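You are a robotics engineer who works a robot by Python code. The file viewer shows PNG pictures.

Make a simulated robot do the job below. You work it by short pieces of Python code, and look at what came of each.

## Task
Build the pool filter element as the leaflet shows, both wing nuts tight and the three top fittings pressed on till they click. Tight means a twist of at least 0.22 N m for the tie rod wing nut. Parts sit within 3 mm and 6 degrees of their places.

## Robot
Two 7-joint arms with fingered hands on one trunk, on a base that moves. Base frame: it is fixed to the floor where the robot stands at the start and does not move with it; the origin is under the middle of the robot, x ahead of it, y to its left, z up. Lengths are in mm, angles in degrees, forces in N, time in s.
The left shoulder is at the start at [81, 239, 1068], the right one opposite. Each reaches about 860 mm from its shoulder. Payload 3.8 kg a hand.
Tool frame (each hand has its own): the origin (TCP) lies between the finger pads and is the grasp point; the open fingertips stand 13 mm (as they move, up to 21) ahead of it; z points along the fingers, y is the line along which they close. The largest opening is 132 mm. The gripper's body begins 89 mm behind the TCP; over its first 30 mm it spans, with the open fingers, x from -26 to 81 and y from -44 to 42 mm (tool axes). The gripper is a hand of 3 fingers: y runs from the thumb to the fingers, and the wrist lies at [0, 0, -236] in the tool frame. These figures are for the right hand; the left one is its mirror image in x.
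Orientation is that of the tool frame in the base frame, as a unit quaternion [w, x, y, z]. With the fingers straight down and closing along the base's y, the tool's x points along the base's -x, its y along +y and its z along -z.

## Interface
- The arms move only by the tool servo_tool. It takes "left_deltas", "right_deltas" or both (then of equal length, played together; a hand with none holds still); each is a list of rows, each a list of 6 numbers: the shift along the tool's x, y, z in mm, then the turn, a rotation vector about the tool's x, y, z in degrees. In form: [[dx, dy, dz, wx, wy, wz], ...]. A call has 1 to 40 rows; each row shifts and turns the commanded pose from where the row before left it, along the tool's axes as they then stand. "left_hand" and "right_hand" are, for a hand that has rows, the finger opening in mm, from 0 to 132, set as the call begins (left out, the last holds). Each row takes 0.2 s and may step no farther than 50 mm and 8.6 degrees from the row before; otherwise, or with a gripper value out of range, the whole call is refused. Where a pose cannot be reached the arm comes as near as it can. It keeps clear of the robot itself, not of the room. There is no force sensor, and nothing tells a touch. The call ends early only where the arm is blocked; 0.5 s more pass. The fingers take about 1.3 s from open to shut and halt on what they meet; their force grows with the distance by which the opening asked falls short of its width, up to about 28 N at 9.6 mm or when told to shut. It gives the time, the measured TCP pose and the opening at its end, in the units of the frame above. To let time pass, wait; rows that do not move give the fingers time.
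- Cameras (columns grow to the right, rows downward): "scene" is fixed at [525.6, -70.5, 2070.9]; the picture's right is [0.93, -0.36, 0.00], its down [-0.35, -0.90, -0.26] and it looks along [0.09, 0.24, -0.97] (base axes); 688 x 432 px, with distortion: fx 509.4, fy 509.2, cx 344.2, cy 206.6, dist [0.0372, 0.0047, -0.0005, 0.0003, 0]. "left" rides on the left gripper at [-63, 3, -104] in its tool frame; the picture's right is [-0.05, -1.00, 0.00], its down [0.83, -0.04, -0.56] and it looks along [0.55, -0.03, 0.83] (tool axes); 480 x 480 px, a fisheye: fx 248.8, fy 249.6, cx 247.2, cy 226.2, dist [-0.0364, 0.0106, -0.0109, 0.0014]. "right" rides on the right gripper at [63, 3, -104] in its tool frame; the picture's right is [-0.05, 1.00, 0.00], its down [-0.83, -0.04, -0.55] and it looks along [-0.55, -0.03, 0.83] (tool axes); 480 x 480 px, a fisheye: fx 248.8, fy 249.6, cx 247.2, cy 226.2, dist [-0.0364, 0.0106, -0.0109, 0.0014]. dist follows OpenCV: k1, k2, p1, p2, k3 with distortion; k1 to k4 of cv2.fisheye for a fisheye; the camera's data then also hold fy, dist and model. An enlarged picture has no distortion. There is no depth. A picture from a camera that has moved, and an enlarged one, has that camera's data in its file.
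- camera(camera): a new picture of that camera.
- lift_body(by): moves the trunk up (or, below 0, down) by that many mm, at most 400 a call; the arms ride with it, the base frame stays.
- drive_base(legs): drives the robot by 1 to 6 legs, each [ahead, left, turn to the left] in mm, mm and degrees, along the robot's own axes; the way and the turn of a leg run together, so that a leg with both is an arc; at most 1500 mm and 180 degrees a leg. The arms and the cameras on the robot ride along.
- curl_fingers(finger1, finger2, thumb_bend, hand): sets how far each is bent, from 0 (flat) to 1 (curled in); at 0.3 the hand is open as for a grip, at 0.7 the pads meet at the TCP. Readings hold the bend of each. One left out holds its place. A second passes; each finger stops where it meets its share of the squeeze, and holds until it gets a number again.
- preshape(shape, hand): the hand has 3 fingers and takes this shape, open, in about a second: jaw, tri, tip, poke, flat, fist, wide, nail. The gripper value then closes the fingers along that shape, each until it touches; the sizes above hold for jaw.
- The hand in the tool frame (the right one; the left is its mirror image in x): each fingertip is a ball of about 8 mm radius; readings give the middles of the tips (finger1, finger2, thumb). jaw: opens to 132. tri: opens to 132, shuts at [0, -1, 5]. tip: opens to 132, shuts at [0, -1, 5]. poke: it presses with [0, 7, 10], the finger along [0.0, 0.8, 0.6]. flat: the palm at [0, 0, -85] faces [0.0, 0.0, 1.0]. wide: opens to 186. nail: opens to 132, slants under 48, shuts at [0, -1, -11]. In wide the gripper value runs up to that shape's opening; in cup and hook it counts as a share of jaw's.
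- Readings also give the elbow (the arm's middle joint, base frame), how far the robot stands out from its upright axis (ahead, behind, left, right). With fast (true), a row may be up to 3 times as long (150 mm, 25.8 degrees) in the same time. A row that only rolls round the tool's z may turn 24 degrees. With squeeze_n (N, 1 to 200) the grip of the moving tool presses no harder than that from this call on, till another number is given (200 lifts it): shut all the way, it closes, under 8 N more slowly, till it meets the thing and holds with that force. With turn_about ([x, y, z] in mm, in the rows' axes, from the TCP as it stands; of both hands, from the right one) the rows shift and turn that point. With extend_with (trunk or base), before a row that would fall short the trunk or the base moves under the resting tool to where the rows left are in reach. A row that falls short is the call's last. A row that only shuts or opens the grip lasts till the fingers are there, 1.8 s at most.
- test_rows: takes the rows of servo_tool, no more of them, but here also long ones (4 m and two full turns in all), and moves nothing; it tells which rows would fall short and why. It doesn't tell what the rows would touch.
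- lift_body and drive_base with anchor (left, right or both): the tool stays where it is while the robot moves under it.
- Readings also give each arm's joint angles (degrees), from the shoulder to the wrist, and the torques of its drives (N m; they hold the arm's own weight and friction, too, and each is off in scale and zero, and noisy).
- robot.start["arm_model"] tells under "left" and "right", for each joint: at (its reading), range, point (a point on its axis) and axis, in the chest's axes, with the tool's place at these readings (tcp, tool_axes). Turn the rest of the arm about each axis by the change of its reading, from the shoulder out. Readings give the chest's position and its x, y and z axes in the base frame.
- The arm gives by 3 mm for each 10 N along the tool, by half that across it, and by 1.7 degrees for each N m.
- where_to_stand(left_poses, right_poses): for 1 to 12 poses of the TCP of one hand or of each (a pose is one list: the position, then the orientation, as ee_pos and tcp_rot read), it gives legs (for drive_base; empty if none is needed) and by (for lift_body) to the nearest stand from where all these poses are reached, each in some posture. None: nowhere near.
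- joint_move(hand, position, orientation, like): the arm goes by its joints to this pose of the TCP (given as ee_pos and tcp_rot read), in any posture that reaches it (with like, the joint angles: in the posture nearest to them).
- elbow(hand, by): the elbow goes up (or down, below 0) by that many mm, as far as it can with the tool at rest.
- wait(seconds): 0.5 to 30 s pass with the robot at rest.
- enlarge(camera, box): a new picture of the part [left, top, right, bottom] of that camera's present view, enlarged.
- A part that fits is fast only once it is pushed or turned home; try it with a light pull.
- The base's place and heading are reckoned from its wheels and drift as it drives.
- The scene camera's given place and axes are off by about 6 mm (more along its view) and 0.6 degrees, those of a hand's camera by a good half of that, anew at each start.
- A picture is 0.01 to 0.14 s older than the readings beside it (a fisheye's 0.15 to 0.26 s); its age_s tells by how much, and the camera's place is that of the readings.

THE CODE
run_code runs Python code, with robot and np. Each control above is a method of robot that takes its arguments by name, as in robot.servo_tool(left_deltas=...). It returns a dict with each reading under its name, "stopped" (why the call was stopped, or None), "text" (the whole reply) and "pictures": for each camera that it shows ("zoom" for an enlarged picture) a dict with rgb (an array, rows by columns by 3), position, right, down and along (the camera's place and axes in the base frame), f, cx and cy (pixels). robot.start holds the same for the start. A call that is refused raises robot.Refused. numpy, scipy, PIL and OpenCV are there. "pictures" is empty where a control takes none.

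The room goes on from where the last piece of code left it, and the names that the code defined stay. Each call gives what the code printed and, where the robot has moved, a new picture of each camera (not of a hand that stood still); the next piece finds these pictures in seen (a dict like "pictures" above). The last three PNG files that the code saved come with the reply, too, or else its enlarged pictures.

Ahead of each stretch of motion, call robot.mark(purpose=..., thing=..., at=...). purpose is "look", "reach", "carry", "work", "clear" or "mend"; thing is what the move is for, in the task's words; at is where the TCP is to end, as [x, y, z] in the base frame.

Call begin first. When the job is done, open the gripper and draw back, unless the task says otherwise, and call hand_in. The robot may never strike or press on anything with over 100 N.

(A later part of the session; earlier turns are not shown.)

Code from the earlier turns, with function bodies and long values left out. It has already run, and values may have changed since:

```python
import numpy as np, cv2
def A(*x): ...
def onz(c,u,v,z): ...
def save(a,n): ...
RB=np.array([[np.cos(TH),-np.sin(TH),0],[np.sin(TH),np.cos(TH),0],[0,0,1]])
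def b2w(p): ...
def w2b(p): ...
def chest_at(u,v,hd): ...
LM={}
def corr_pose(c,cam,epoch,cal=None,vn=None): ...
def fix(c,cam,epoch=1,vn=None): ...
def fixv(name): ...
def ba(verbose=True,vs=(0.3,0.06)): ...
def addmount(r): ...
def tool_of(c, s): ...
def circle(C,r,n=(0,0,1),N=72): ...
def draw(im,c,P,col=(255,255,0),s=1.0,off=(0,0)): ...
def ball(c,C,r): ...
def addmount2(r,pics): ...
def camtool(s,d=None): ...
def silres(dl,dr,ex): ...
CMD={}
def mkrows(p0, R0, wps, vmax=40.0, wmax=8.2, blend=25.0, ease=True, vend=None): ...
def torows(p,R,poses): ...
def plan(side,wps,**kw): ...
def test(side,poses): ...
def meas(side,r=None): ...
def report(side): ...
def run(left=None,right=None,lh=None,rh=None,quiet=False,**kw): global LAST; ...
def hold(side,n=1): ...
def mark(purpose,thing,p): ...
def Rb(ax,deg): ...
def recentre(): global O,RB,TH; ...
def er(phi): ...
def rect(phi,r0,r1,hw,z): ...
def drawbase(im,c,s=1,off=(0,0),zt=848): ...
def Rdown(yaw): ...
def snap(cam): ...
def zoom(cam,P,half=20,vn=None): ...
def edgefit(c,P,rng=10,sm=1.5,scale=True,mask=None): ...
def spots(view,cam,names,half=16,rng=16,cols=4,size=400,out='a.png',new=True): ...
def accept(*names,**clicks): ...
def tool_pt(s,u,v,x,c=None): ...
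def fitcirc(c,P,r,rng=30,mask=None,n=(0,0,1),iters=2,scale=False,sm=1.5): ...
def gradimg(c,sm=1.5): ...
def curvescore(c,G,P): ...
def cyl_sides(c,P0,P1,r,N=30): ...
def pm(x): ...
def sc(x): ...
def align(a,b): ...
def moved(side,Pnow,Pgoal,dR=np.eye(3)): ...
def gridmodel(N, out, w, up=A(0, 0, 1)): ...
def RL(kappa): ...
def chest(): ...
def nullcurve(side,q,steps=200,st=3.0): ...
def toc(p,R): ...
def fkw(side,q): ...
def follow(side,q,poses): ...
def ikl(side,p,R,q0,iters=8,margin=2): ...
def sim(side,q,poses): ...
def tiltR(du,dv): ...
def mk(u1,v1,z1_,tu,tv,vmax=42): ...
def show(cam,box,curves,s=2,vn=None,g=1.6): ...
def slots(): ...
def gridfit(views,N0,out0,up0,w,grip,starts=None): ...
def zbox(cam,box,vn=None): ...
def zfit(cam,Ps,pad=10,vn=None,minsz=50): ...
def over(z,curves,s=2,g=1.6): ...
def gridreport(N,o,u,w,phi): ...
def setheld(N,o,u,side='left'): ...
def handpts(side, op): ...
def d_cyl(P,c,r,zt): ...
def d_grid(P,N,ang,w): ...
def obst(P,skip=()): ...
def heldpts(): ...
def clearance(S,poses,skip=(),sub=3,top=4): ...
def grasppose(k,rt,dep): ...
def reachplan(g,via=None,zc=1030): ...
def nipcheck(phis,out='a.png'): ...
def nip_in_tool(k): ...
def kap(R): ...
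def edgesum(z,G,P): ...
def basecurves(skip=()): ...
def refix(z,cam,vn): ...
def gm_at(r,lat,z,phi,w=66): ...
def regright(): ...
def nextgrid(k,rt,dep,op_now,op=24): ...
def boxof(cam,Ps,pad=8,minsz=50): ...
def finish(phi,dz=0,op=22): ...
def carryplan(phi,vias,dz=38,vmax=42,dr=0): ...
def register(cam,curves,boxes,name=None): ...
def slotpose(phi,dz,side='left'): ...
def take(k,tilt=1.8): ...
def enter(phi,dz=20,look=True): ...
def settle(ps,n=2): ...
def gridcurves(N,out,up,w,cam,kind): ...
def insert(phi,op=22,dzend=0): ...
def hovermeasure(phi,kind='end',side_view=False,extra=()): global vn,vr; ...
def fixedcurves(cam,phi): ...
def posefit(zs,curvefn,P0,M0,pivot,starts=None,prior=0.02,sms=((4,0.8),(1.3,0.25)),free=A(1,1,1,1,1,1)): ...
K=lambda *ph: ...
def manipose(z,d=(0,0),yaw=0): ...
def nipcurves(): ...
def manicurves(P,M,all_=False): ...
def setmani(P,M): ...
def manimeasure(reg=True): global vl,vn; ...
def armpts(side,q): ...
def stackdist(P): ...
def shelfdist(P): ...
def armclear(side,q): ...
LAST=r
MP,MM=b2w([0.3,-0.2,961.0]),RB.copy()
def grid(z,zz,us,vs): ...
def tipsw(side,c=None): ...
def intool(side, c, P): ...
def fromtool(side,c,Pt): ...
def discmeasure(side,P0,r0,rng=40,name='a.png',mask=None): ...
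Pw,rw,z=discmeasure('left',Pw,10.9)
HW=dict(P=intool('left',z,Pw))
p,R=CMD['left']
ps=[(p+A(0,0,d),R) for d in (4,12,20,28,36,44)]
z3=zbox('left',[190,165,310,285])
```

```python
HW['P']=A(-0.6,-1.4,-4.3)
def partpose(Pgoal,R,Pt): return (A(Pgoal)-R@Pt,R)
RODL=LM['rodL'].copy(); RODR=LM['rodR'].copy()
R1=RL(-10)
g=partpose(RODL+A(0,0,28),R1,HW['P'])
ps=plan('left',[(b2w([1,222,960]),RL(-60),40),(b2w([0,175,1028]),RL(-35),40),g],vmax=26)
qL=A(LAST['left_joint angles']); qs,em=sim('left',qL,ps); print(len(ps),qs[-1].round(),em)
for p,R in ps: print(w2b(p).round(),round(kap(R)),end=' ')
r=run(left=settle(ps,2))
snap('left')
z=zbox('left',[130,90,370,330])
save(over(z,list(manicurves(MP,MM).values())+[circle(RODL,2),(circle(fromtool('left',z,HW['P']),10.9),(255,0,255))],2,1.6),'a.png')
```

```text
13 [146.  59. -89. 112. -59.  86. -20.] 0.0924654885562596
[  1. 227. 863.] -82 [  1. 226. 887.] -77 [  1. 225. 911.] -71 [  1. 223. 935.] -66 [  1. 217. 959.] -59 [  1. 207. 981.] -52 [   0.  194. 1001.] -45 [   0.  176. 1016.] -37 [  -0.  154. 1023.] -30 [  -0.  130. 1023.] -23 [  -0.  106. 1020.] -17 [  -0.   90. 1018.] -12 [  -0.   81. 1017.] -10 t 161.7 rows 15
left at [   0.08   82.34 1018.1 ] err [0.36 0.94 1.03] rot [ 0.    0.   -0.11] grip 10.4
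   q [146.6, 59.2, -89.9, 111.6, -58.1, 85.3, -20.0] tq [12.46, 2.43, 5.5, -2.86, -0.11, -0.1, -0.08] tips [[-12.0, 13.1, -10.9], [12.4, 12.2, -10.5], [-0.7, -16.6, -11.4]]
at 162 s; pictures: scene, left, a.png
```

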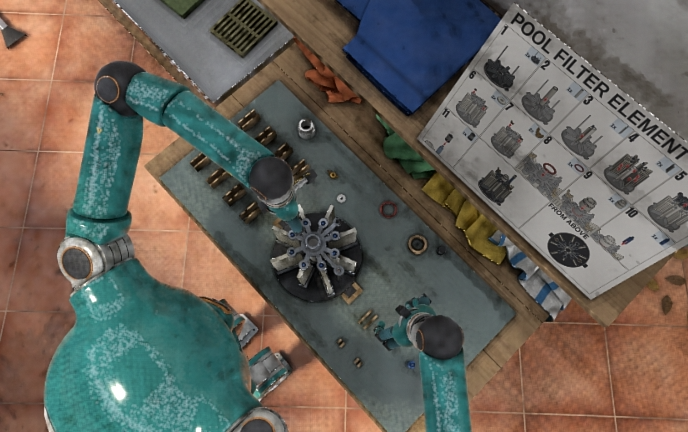

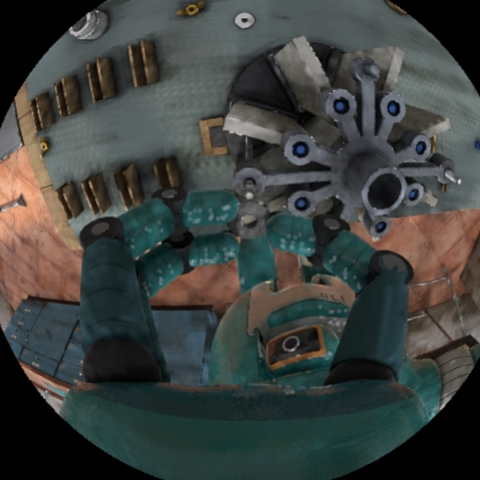

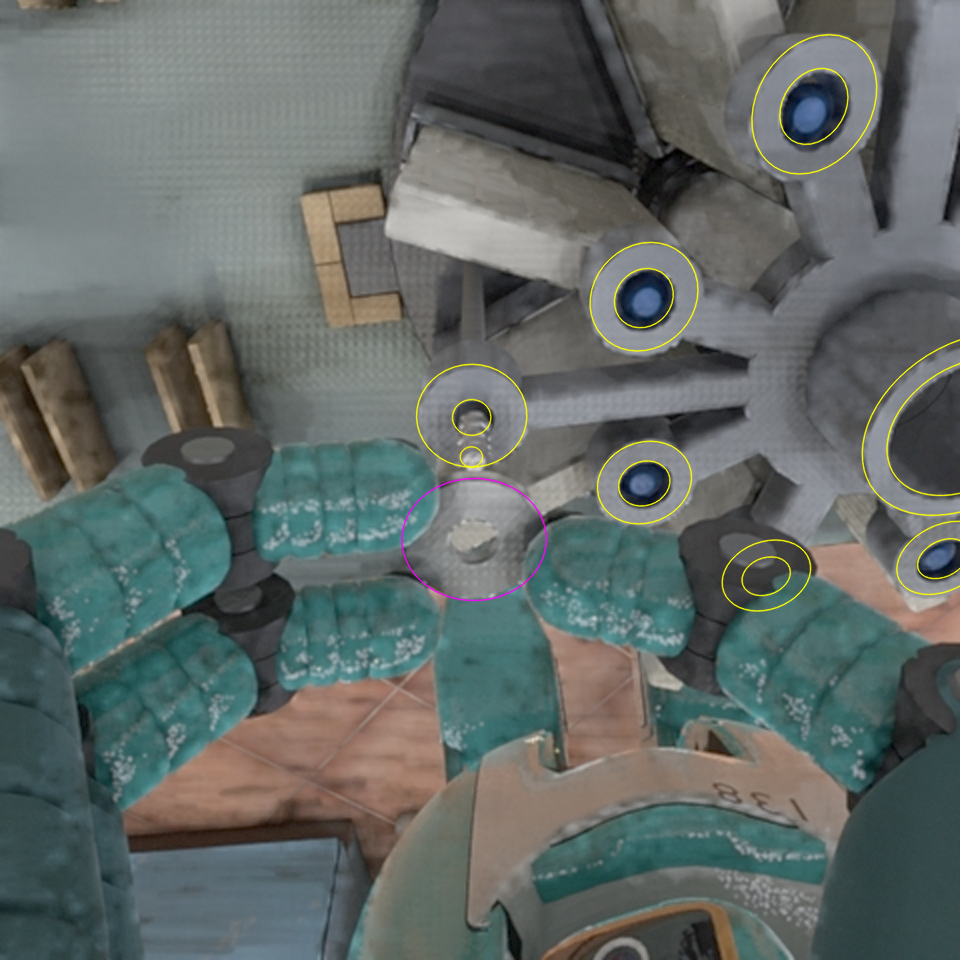

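```python
def regmani(side,keys,boxes=None):
    snap(side); C=manicurves(MP,MM)
    cv=[(C[k],1) for k in keys]
    if boxes is None:
        boxes=[]
        for k in keys:
            if k[0] in ('so','ro','no'): boxes.append(boxof(side,[C[k]],pad=8,minsz=44))
    vn,zs=register(side,cv,boxes)
    return vn,zs
vn,zs=regmani('left',K(22.5,-22.5,67.5,112.5,-67.5)+[('ro',1),('no',0),('ni',0)])
z=zfit('left',[circle(RODL,6),circle(CMD['left'][0]+A(0,0,4),13),circle(RODL-A(0,0,17),11)],pad=3,vn=vn)
Pt,rt=fitcirc(z,RODL,2.0,rng=12,scale=True,sm=1.2)
Pw0=fromtool('left',z,HW['P']); Pw,rw=fitcirc(z,Pw0,10.9,rng=12,scale=True)
print('rod tip',w2b(Pt),rt,'washer',w2b(Pw),rw,intool('left',z,Pw))
save(np.hstack([over(z,[],2,1.6),over(z,list(manicurves(MP,MM).values())+[circle(Pt,rt),(circle(Pw,rw),(255,0,255)),(circle(Pw,3.5),(255,0,255))],2,1.6)]),'a.png')
```

```text
vn [-0.28 -0.46 -0.22 -0.03  0.03 -0.08] shift [ 0.54  0.21 -0.07] -40.151150442400024 -24.812935777168885
rod tip [ -0.54  79.63 993.37] 1.9485318801071503 washer [   0.16   79.67 1021.2 ] 10.937159021051807 [-0.8  -1.51 -4.3 ]
at 162 s; pictures: a.png
```

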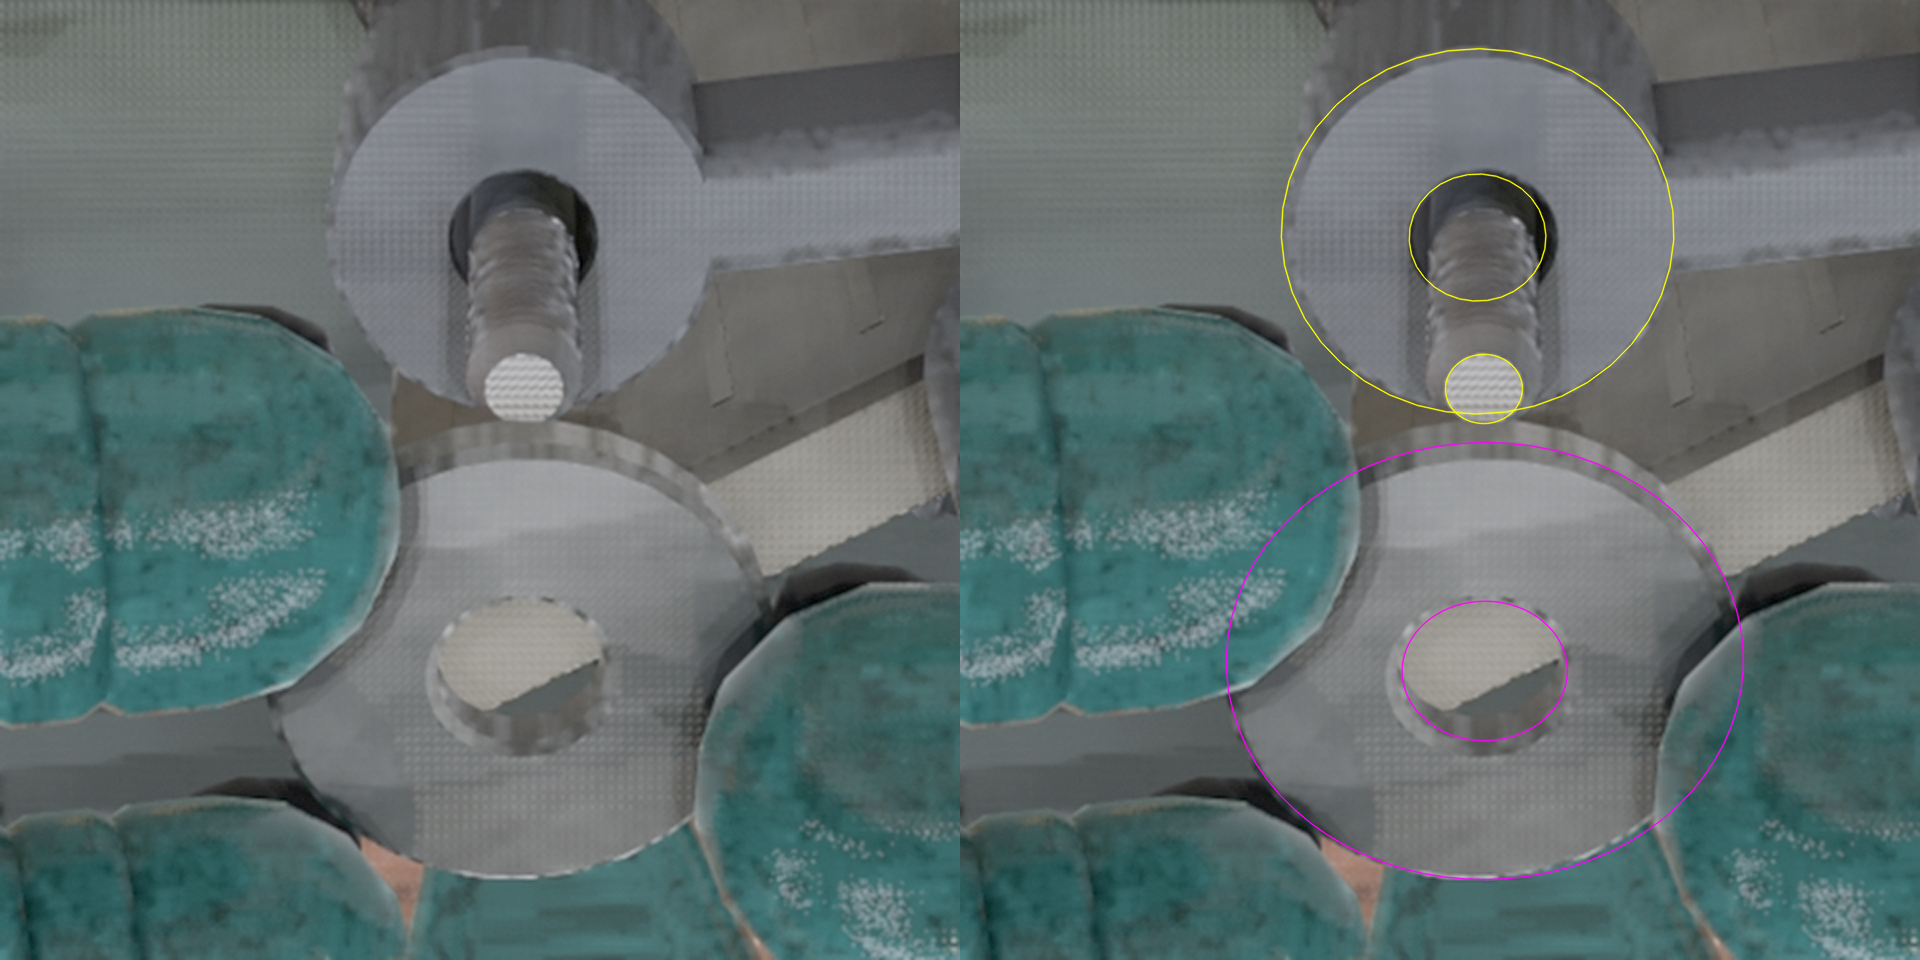

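```python
g=moved('left',Pw,A(Pt[0],Pt[1],997.3))
ps=plan('left',[g],vmax=10)
r=run(left=settle(ps,2))
vn,zs=regmani('left',K(22.5,-22.5,67.5,-67.5)+[('ro',1),('no',0),('ni',0)])
z=zfit('left',[circle(CMD['left'][0]+A(0,0,4),13),circle(RODL-A(0,0,17),11)],pad=3,vn=vn)
Pw0=fromtool('left',z,HW['P']); Pw,rw=fitcirc(z,Pw0,10.9,rng=12,scale=True)
print('rod tip',w2b(Pt),rt,'washer',w2b(Pw),rw,intool('left',z,Pw))
save(np.hstack([over(z,[],2,1.6),over(z,list(manicurves(MP,MM).values())+[circle(Pt,rt),(circle(Pw,rw),(255,0,255)),(circle(Pw,3.5),(255,0,255))],2,1.6)]),'a.png')
```

```text
t 162.9 rows 6
left at [ -1.83  81.61 993.4 ] err [-0.85  0.24  0.23] rot [ 0.    0.   -0.24] grip 10.4
   q [144.5, 59.0, -90.7, 114.0, -60.6, 82.8, -18.7] tq [12.94, 2.61, 5.53, -2.94, -0.02, 0.0, -0.02] tips [[-12.0, 13.1, -10.9], [12.4, 12.2, -10.5], [-0.7, -16.6, -11.4]]
vn [-1.17 -0.8  -1.34  0.06  0.06  0.01] shift [1.55 0.98 0.67] -34.442349796786836 -16.41665325663933
rod tip [ -0.54  79.63 993.37] 1.9485318801071503 washer [ -0.27  80.48 997.45] 10.892955289251956 [-0.72 -0.72 -4.3 ]
at 163 s; pictures: scene, left, a.png
```

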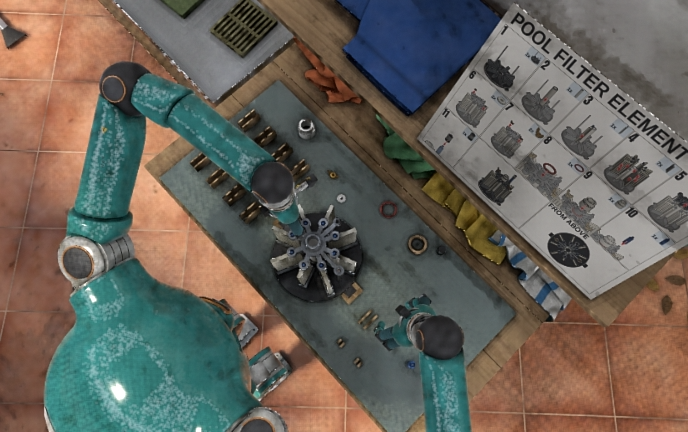

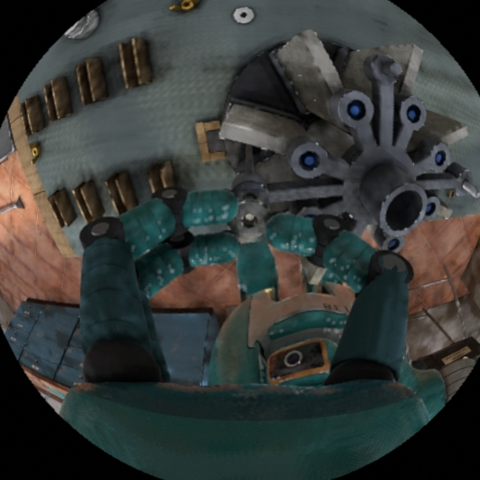

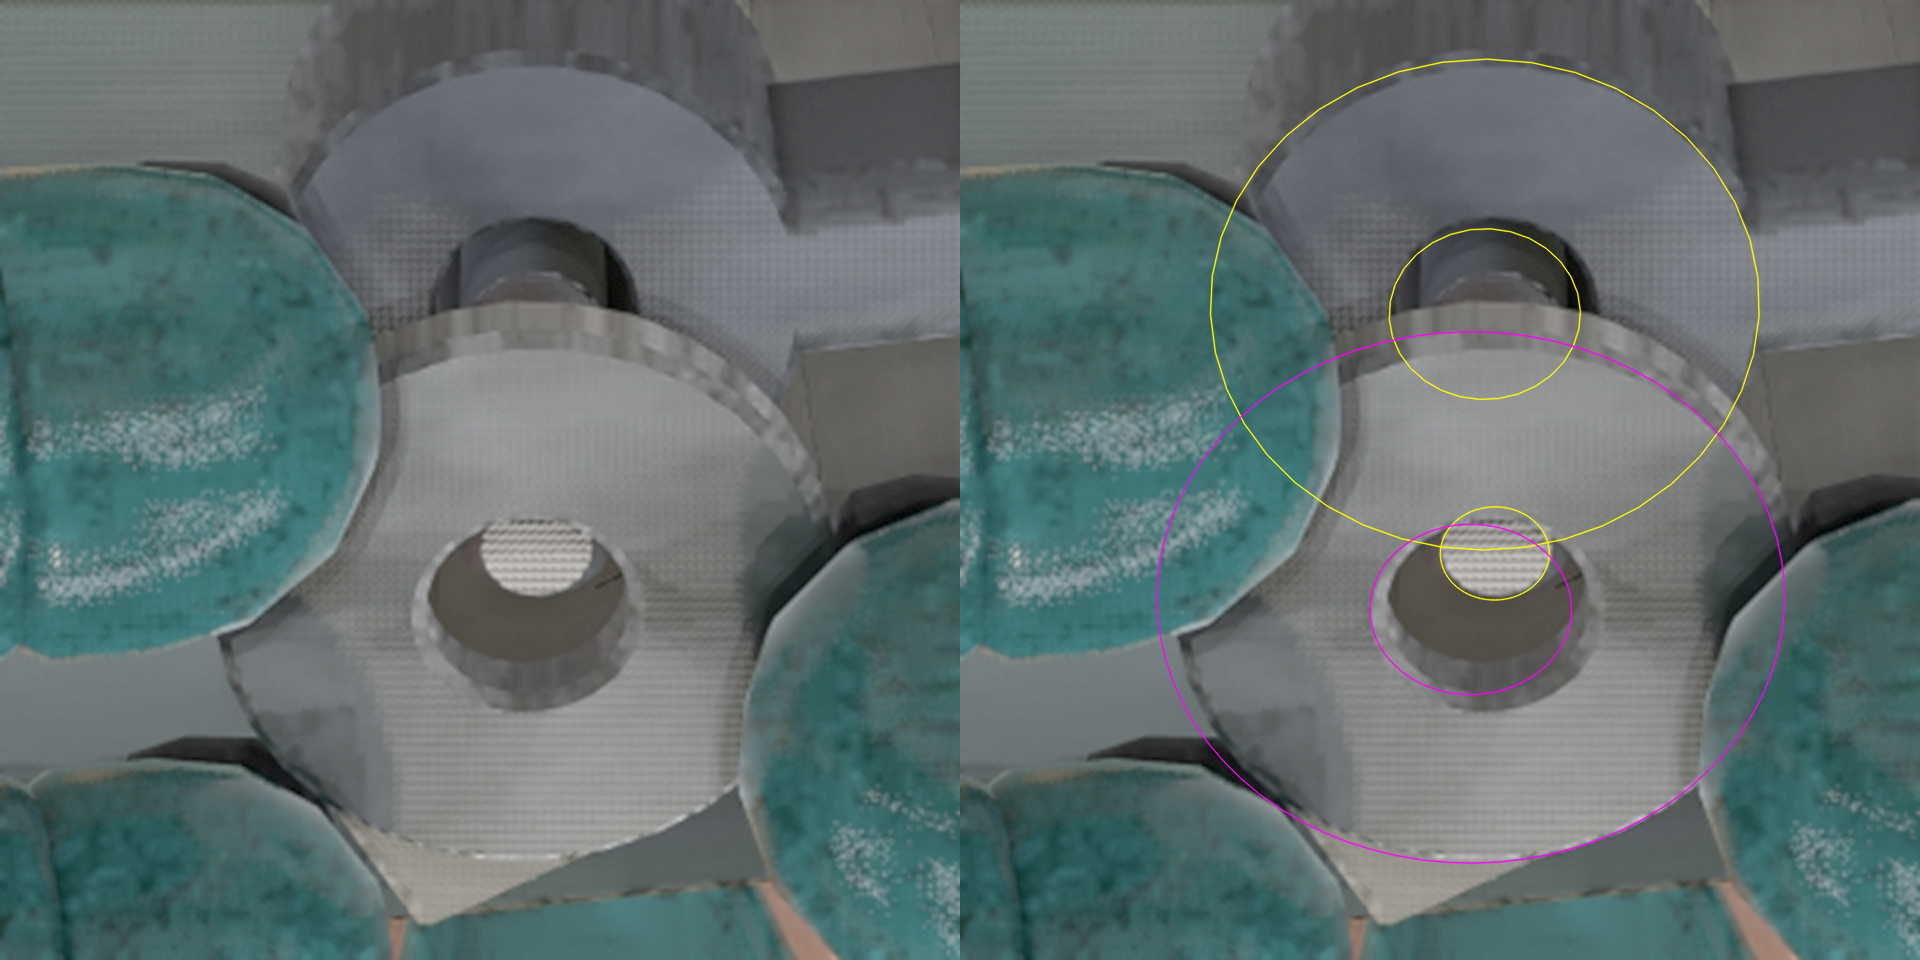

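```python
p,R=CMD['left']
g=(p+RB@A(-0.2,-0.3,0)+A(0,0,980.2-997.45),R)
ps=plan('left',[g],vmax=5)
r=run(left=settle(ps,2))
snap('left'); snap('right')
z=zfit('left',[circle(CMD['left'][0]+A(0,0,4),18)],pad=3)
zr=zfit('right',[circle(RODL,40)],pad=3)
save(np.hstack([over(z,[(circle(fromtool('left',z,HW['P']),10.9),(255,0,255))],2,1.6),over(zr,[],2,1.6)]),'a.png')
```

```text
t 164.4 rows 7
left at [ -1.91  80.89 978.  ] err [-0.73 -0.19  2.08] rot [ 0.    0.   -0.24] grip 10.4
   q [143.7, 58.7, -92.7, 115.4, -62.2, 80.2, -18.1] tq [12.96, 2.16, 5.49, -2.69, -0.03, 0.0, -0.02] tips [[-12.0, 13.1, -10.9], [12.4, 12.2, -10.5], [-0.5, -17.3, -11.6]]
at 164 s; pictures: scene, left, a.png
```

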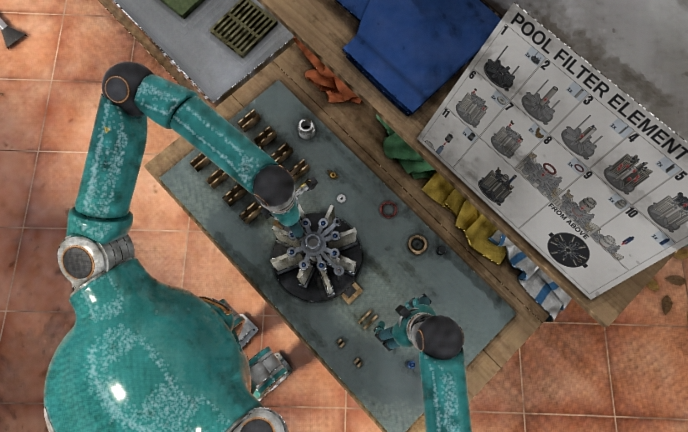

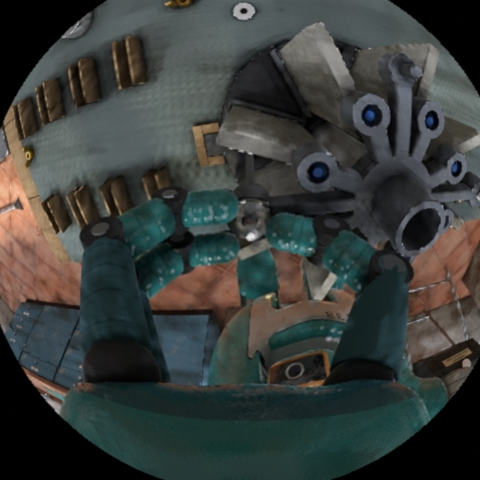

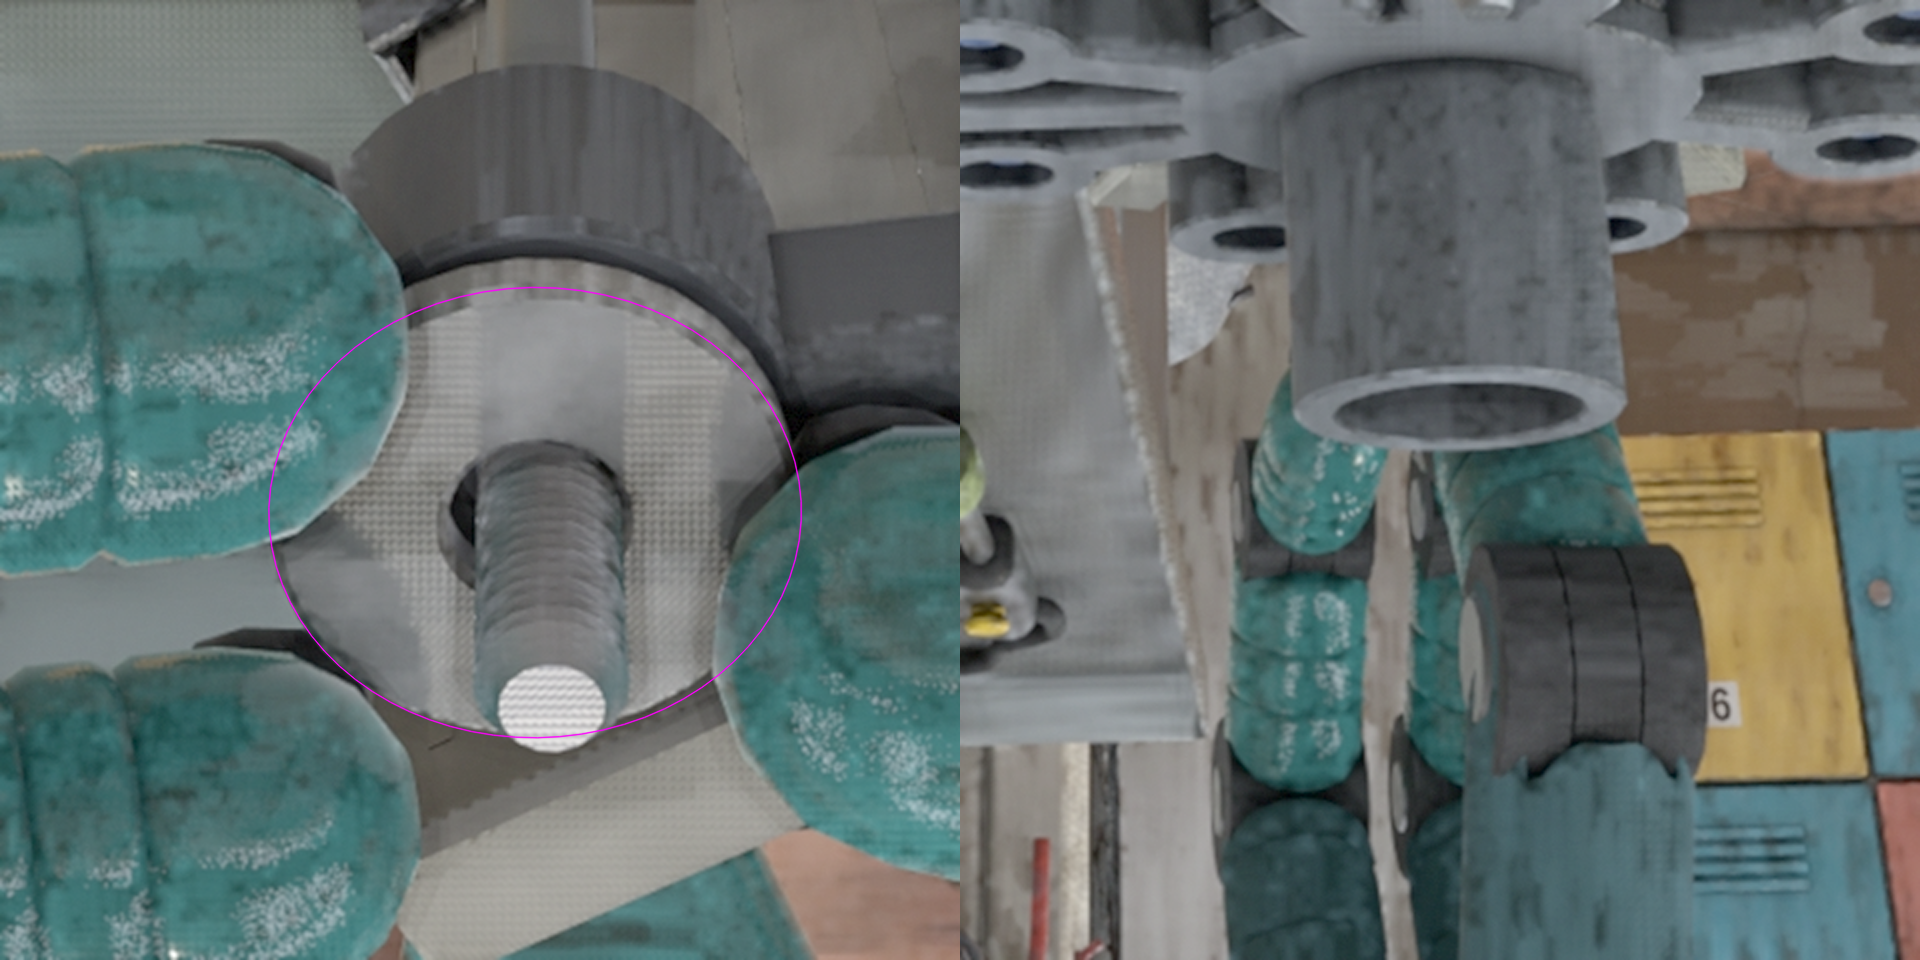

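```python
S=handpts('left',32); print(np.round(S,0).tolist())
def nailpts(side,op):
    S=A(handpts(side,op)); S=S[S[:,2]<-75]; L=[]
    t=op/2+8
    for x,sg in ((12,1),(-12,1),(0,-1)):
        for a,b in (((t,-11),(t+20,-22)),((t+20,-22),(t+33,-48)),((t+33,-48),(38,-88))):
            for s in np.linspace(0,1,4): L.append([x,sg*(a[0]+s*(b[0]-a[0])),a[1]+s*(b[1]-a[1]),10])
    return np.vstack([S,L])
def pathclear(S,poses,fn=None,sub=2):
    S=A(S); out=[]
    for p,R in poses:
        W=p+S[:,:3]@R.T; d=stackdist(W)-S[:,3]; e=shelfdist(W)-S[:,3]; out.append((round(d.min()),round(e.min())))
    return out
W2=LM['washer2']; R2=RL(45)
p,R=CMD['left']
pre=[(p+A(0,0,0.5),R),(p+A(0,0,1),R),(p+A(0,0,2),R)]
sv=CMD['left']; CMD['left']=pre[-1]
ps=plan('left',[(p+A(0,0,38),R,15),(b2w([128,78,1005]),RL(35),40),(b2w([148,68,930]),R2,30),(A(W2[0],W2[1],850),R2)],vmax=26)
CMD['left']=sv
for (p_,R_),c in zip(ps,pathclear(nailpts('left',32),ps)): print(w2b(p_).round(),round(kap(R_)),c)
qL=A(LAST['left_joint angles']); qs,em=sim('left',qL,ps); print(len(ps),qs[-1].round(),em,[armclear('left',q) for q in qs[-1:]])
```

```text
[[12.0, 25.0, 5.0, 8.0], [12.0, 27.0, 0.0, 8.0], [12.0, 30.0, -5.0, 9.0], [12.0, 33.0, -10.0, 9.0], [12.0, 35.0, -15.0, 10.0], [12.0, 35.0, -15.0, 10.0], [12.0, 37.0, -22.0, 10.0], [12.0, 39.0, -30.0, 10.0], [12.0, 41.0, -38.0, 11.0], [12.0, 43.0, -45.0, 12.0], [12.0, 43.0, -45.0, 12.0], [12.0, 39.0, -56.0, 12.0], [12.0, 34.0, -68.0, 12.0], [12.0, 30.0, -79.0, 12.0], [12.0, 26.0, -90.0, 12.0], [-12.0, 25.0, 5.0, 8.0], [-12.0, 27.0, 0.0, 8.0], [-12.0, 30.0, -5.0, 9.0], [-12.0, 33.0, -10.0, 9.0], [-12.0, 35.0, -15.0, 10.0], [-12.0, 35.0, -15.0, 10.0], [-12.0, 37.0, -22.0, 10.0], [-12.0, 39.0, -30.0, 10.0], [-12.0, 41.0, -38.0, 11.0], [-12.0, 43.0, -45.0, 12.0], [-12.0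, 43.0, -45.0, 12.0], [-12.0, 39.0, -56.0, 12.0], [-12.0, 34.0, -68.0, 12.0], [-12.0, 30.0, -79.0, 12.0], [-12.0, 26.0, -90.0, 12.0], [0.0, -24.0, 4.0, 8.0], [0.0, -26.0, -1.0, 8.0], [0.0, -27.0, -6.0, 9.0], [0.0, -29.0, -10.0, 9.0], [0.0, -31.0, -15.0, 10.0], [0.0, -31.0, -15.0, 10.0], [0.0, -35.0, -22.0, 10.0], [0.0, -39.0, -28.0, 10.0], [0.0, -43.0, -35.0, 11.0], [0.0, -47.0, -42.0, 12.0], [0.0, -47.0, -42.0, 12.0], [0.0, -42.0, -54.0, 12.0], [0.0, -37.0, -66.0, 12.0], [0.0, -33.0, -78.0, 12.0], [0.0, -28.0, -90.0, 12.0], [0.0, -20.0, -110.0, 27.0], [0.0, 0.0, -110.0, 27.0], [0.0, 20.0, -110.0, 27.0], [-63.0, 3.0, -106.0, 18.0], [-40.0, 3.0, -115.0, 18.0], [45.0, 0.0, -150.0, 20.0]]
[ -1.  81. 991.] -10 (4, 170)
[   7.   81. 1012.] -7 (22, 158)
[  30.   80. 1012.] 1 (24, 135)
[  53.   80. 1010.] 9 (32, 114)
[  76.   79. 1009.] 17 (43, 94)
[  99.   79. 1006.] 25 (49, 75)
[120.  77. 996.] 33 (44, 62)
[135.  74. 976.] 39 (35, 64)
[142.  71. 952.] 42 (29, 78)
[146.  69. 927.] 44 (28, 98)
[147.  68. 902.] 45 (27, 120)
[147.  67. 877.] 45 (27, 142)
[147.  67. 859.] 45 (26, 159)
[146.  67. 850.] 45 (22, 167)
14 [ 132.   43. -107.   83.  -66.   69.   15.] 0.09484392952371447 [(np.float64(85.0), np.float64(11.0), np.float64(60.0))]
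at 164 s; pictures: none, as the robot has not moved
```

```python
mark('clear','washer',ps[1][0])
r=run(left=pre+ps[:2],lh=32)
snap('left'); z=zfit('left',[circle(RODL-A(0,0,14),20)],pad=3); save(over(z,[circle(RODL-A(0,0,14),10.9)],2,1.6),'b.png')
mark('reach','washer',A(W2[0],W2[1],812))
r=run(left=settle(ps[2:],2))
Pw,rw,z=discmeasure('left',W2,10.9)
```

```text
t 167.0 rows 5
left at [   5.76   80.89 1011.6 ] err [-1.15  0.01 -0.7 ] rot [ 0.08 -0.14 -0.4 ] grip 30.5
   q [146.1, 58.8, -90.7, 110.9, -58.8, 84.6, -18.2] tq [12.63, 1.61, 5.14, -2.75, -0.15, -0.01, 0.01] tips [[-12.5, 24.6, -10.8], [11.8, 23.4, -10.4], [-0.8, -25.7, -11.5]]
t 169.8 rows 14
left at [145.98  66.72 849.9 ] err [-0.45 -0.51 -0.1 ] rot [ 0.11  0.02 -0.43] grip 30.5
   q [131.8, 42.8, -105.9, 83.8, -67.1, 69.6, 15.5] tq [17.45, 4.64, 5.54, -2.07, -0.09, -0.03, 0.02] tips [[-12.5, 24.6, -10.8], [11.8, 23.4, -10.4], [-0.8, -25.7, -11.5]]
bench [146.49  65.27 813.36] r 11.0 in tool [-0.12 -1.54 37.52]
at 170 s; pictures: scene, left, b.png, a.png
```

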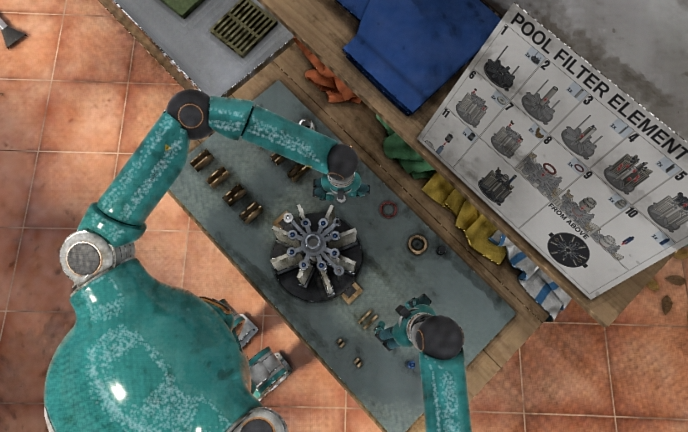

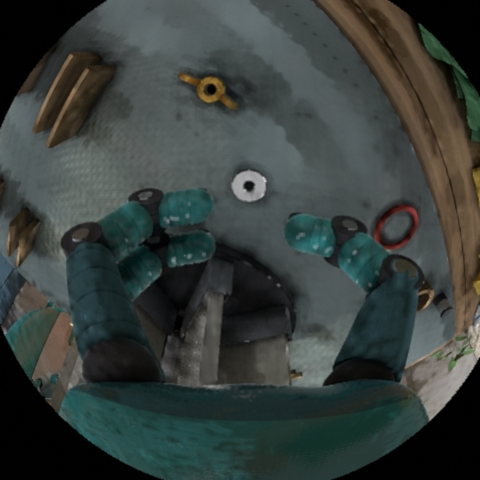

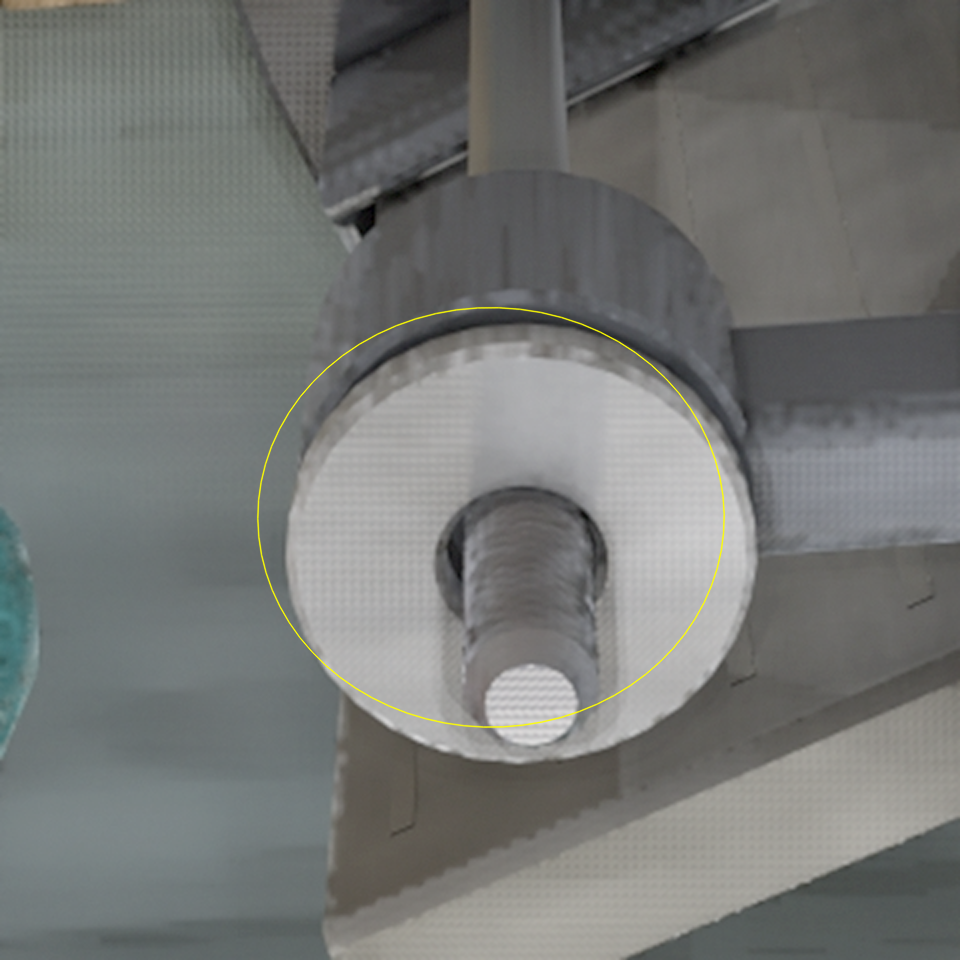

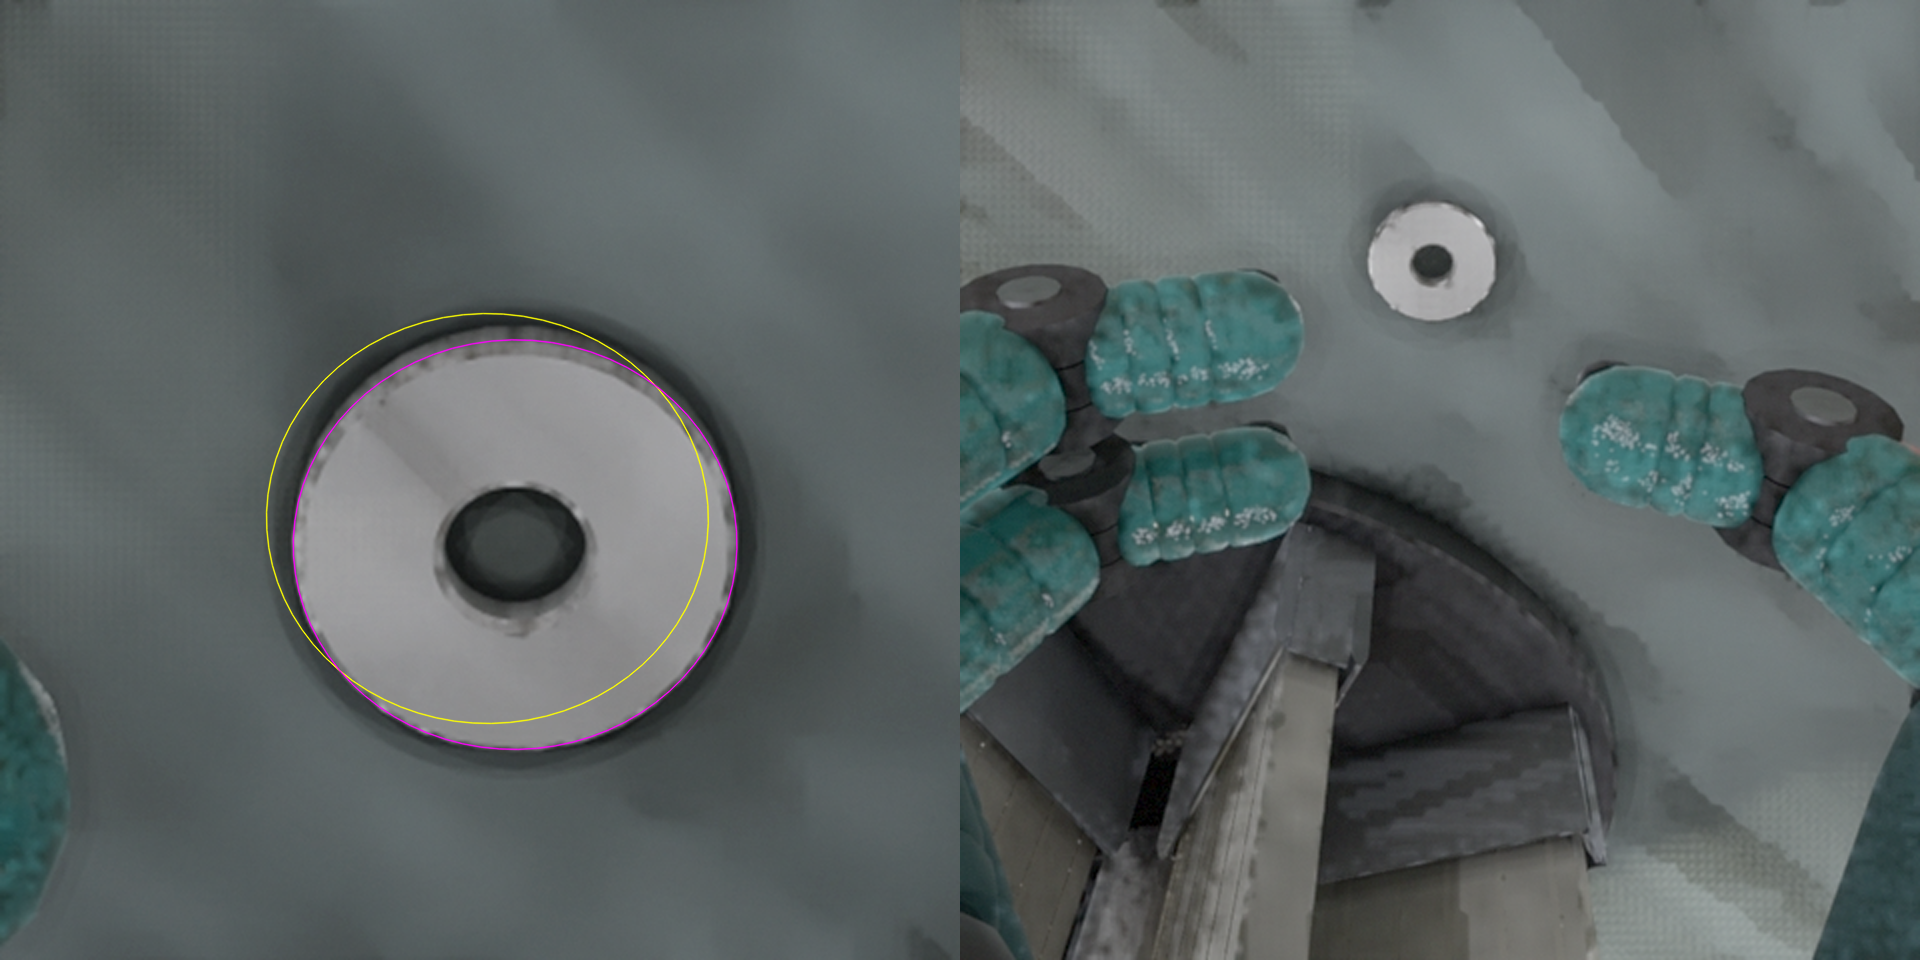

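```python
snap('right'); snap('scene')
zr=zfit('right',[circle(b2w([110,50,960]),110)],pad=4)
zn=zfit('left',[circle(LM['nut2'],22)],pad=4)
save(np.hstack([over(zr,[],2,1.6),over(zn,[circle(LM['nut2'],7)],2,1.6)]),'a.png'); ZN2=zn
zs_=zbox('scene',[270,130,390,250]); save(over(zs_,[],2,1.3),'b.png')
```

```text
at 170 s; pictures: a.png, b.png
```

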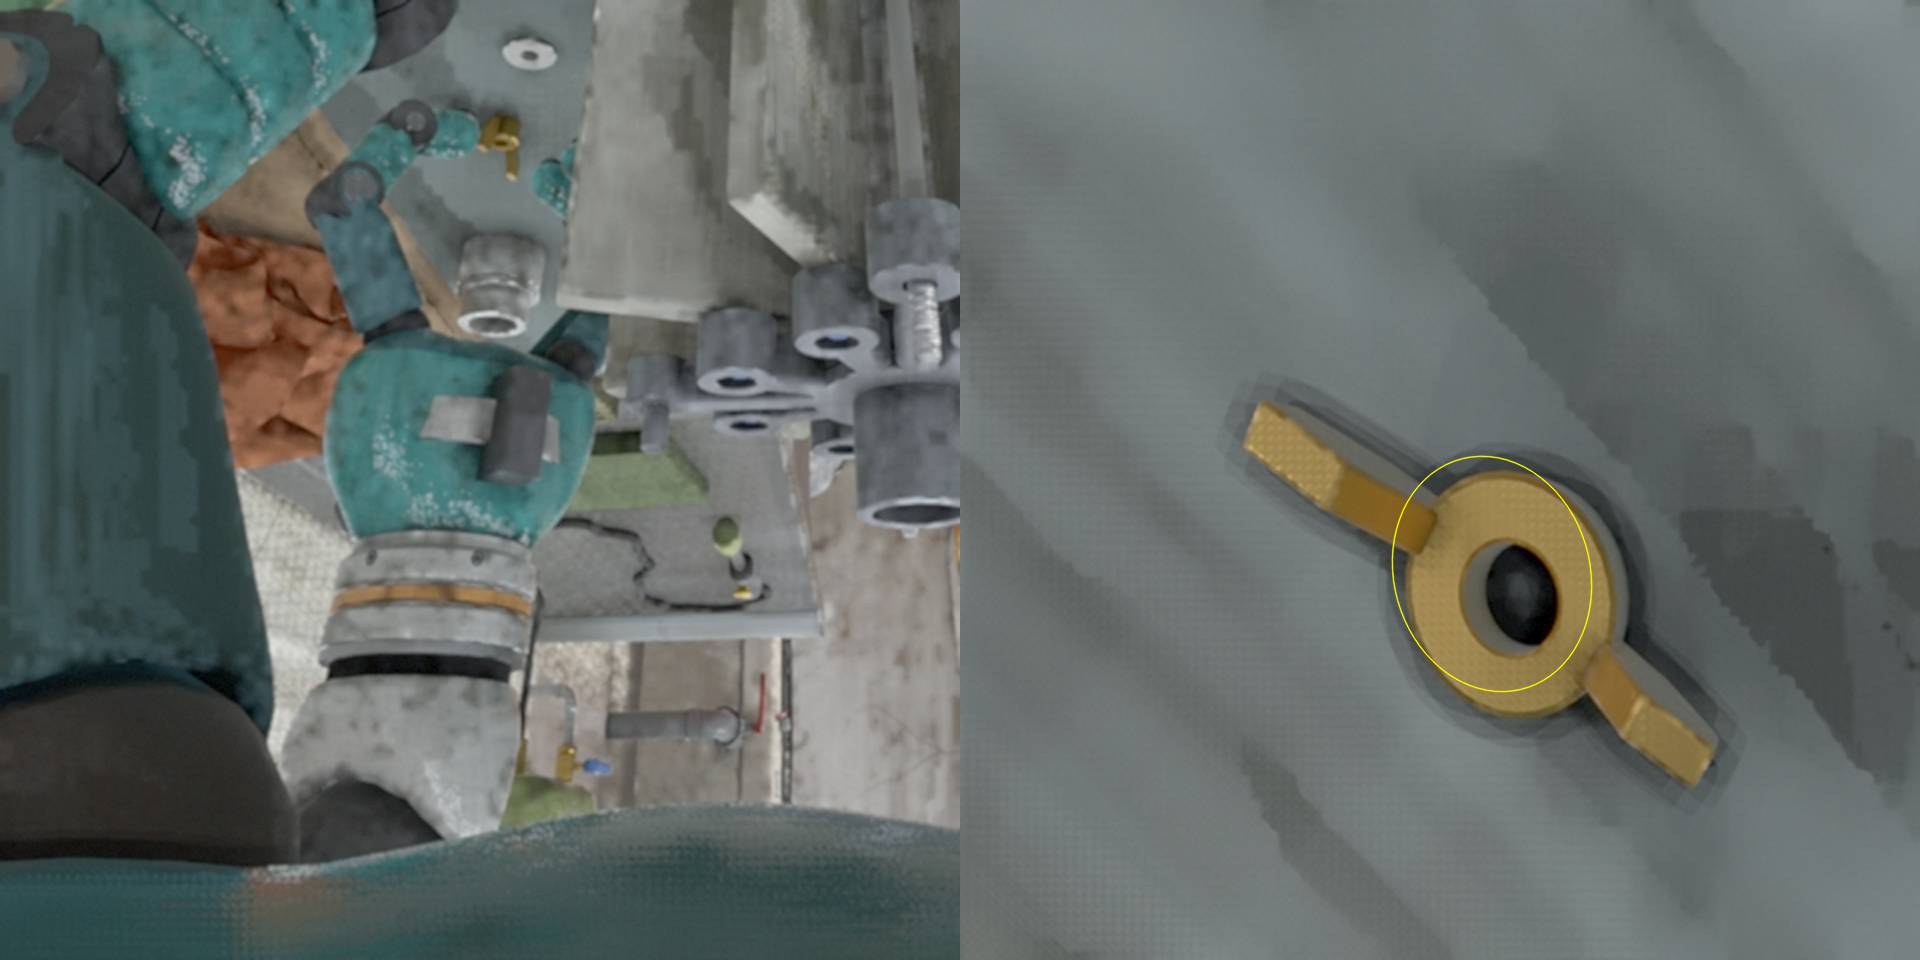

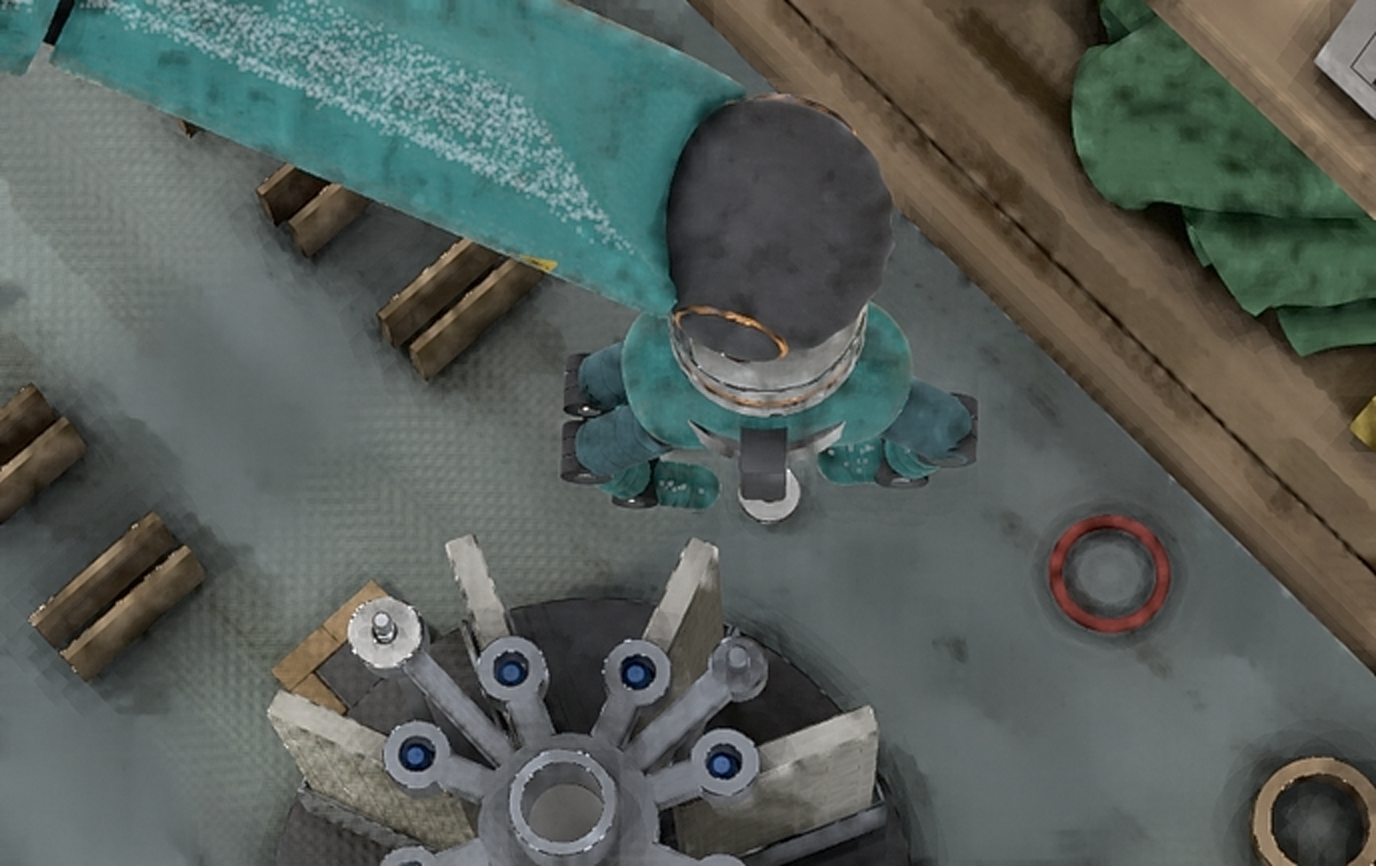

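```python
for nm,uv in (('wingA tip',((1258-960)/2,428/2)),('wingB tip',((1703-960)/2,768/2)),('hub',((1510-960)/2,597/2))):
    print(nm,[w2b(onz(ZN2,*uv,zz)).round(1) for zz in (821,832)])
p,R=CMD['left']; Pc=p+R@A(-0.12,-1.54,37.5)
R2=RL(68)
g1=partpose(Pc,R2,A(-0.3,-0.5,3.0)); g2=partpose(Pc,R2,A(-0.3,-0.5,-5.7))
ps=plan('left',[(g1[0]+A(0,0,12),R2,5),g1],vmax=12)
print(len(ps),w2b(g2[0]))
r=run(left=settle(ps,2))
Pw,rw,z=discmeasure('left',Pw,10.9)
zs_=zbox('scene',[270,130,390,250]); save(over(zs_,[],2,1.3),'b.png')
```

```text
wingA tip [array([167. , 142.3, 821. ]), array([168.8, 140. , 832. ])]
wingB tip [array([175., 107., 821.]), array([176.1, 107.5, 832. ])]
hub [array([172.4, 124.1, 821. ]), array([173.8, 123.3, 832. ])]
6 [147.02  66.13 806.8 ]
t 171.5 rows 8
left at [147.16  66.45 815.4 ] err [ 0.14  0.32 -0.1 ] rot [0.17 0.19 0.07] grip 30.5
   q [131.0, 40.5, -110.5, 83.0, -66.3, 64.4, 38.4] tq [18.21, 4.83, 5.38, -2.24, -0.07, 0.0, -0.06] tips [[-12.5, 24.6, -10.8], [11.8, 23.4, -10.4], [-0.8, -25.7, -11.5]]
bench [146.68  66.24 813.36] r 11.01 in tool [ 0.05 -0.34  2.13]
at 172 s; pictures: scene, left, a.png, b.png
```

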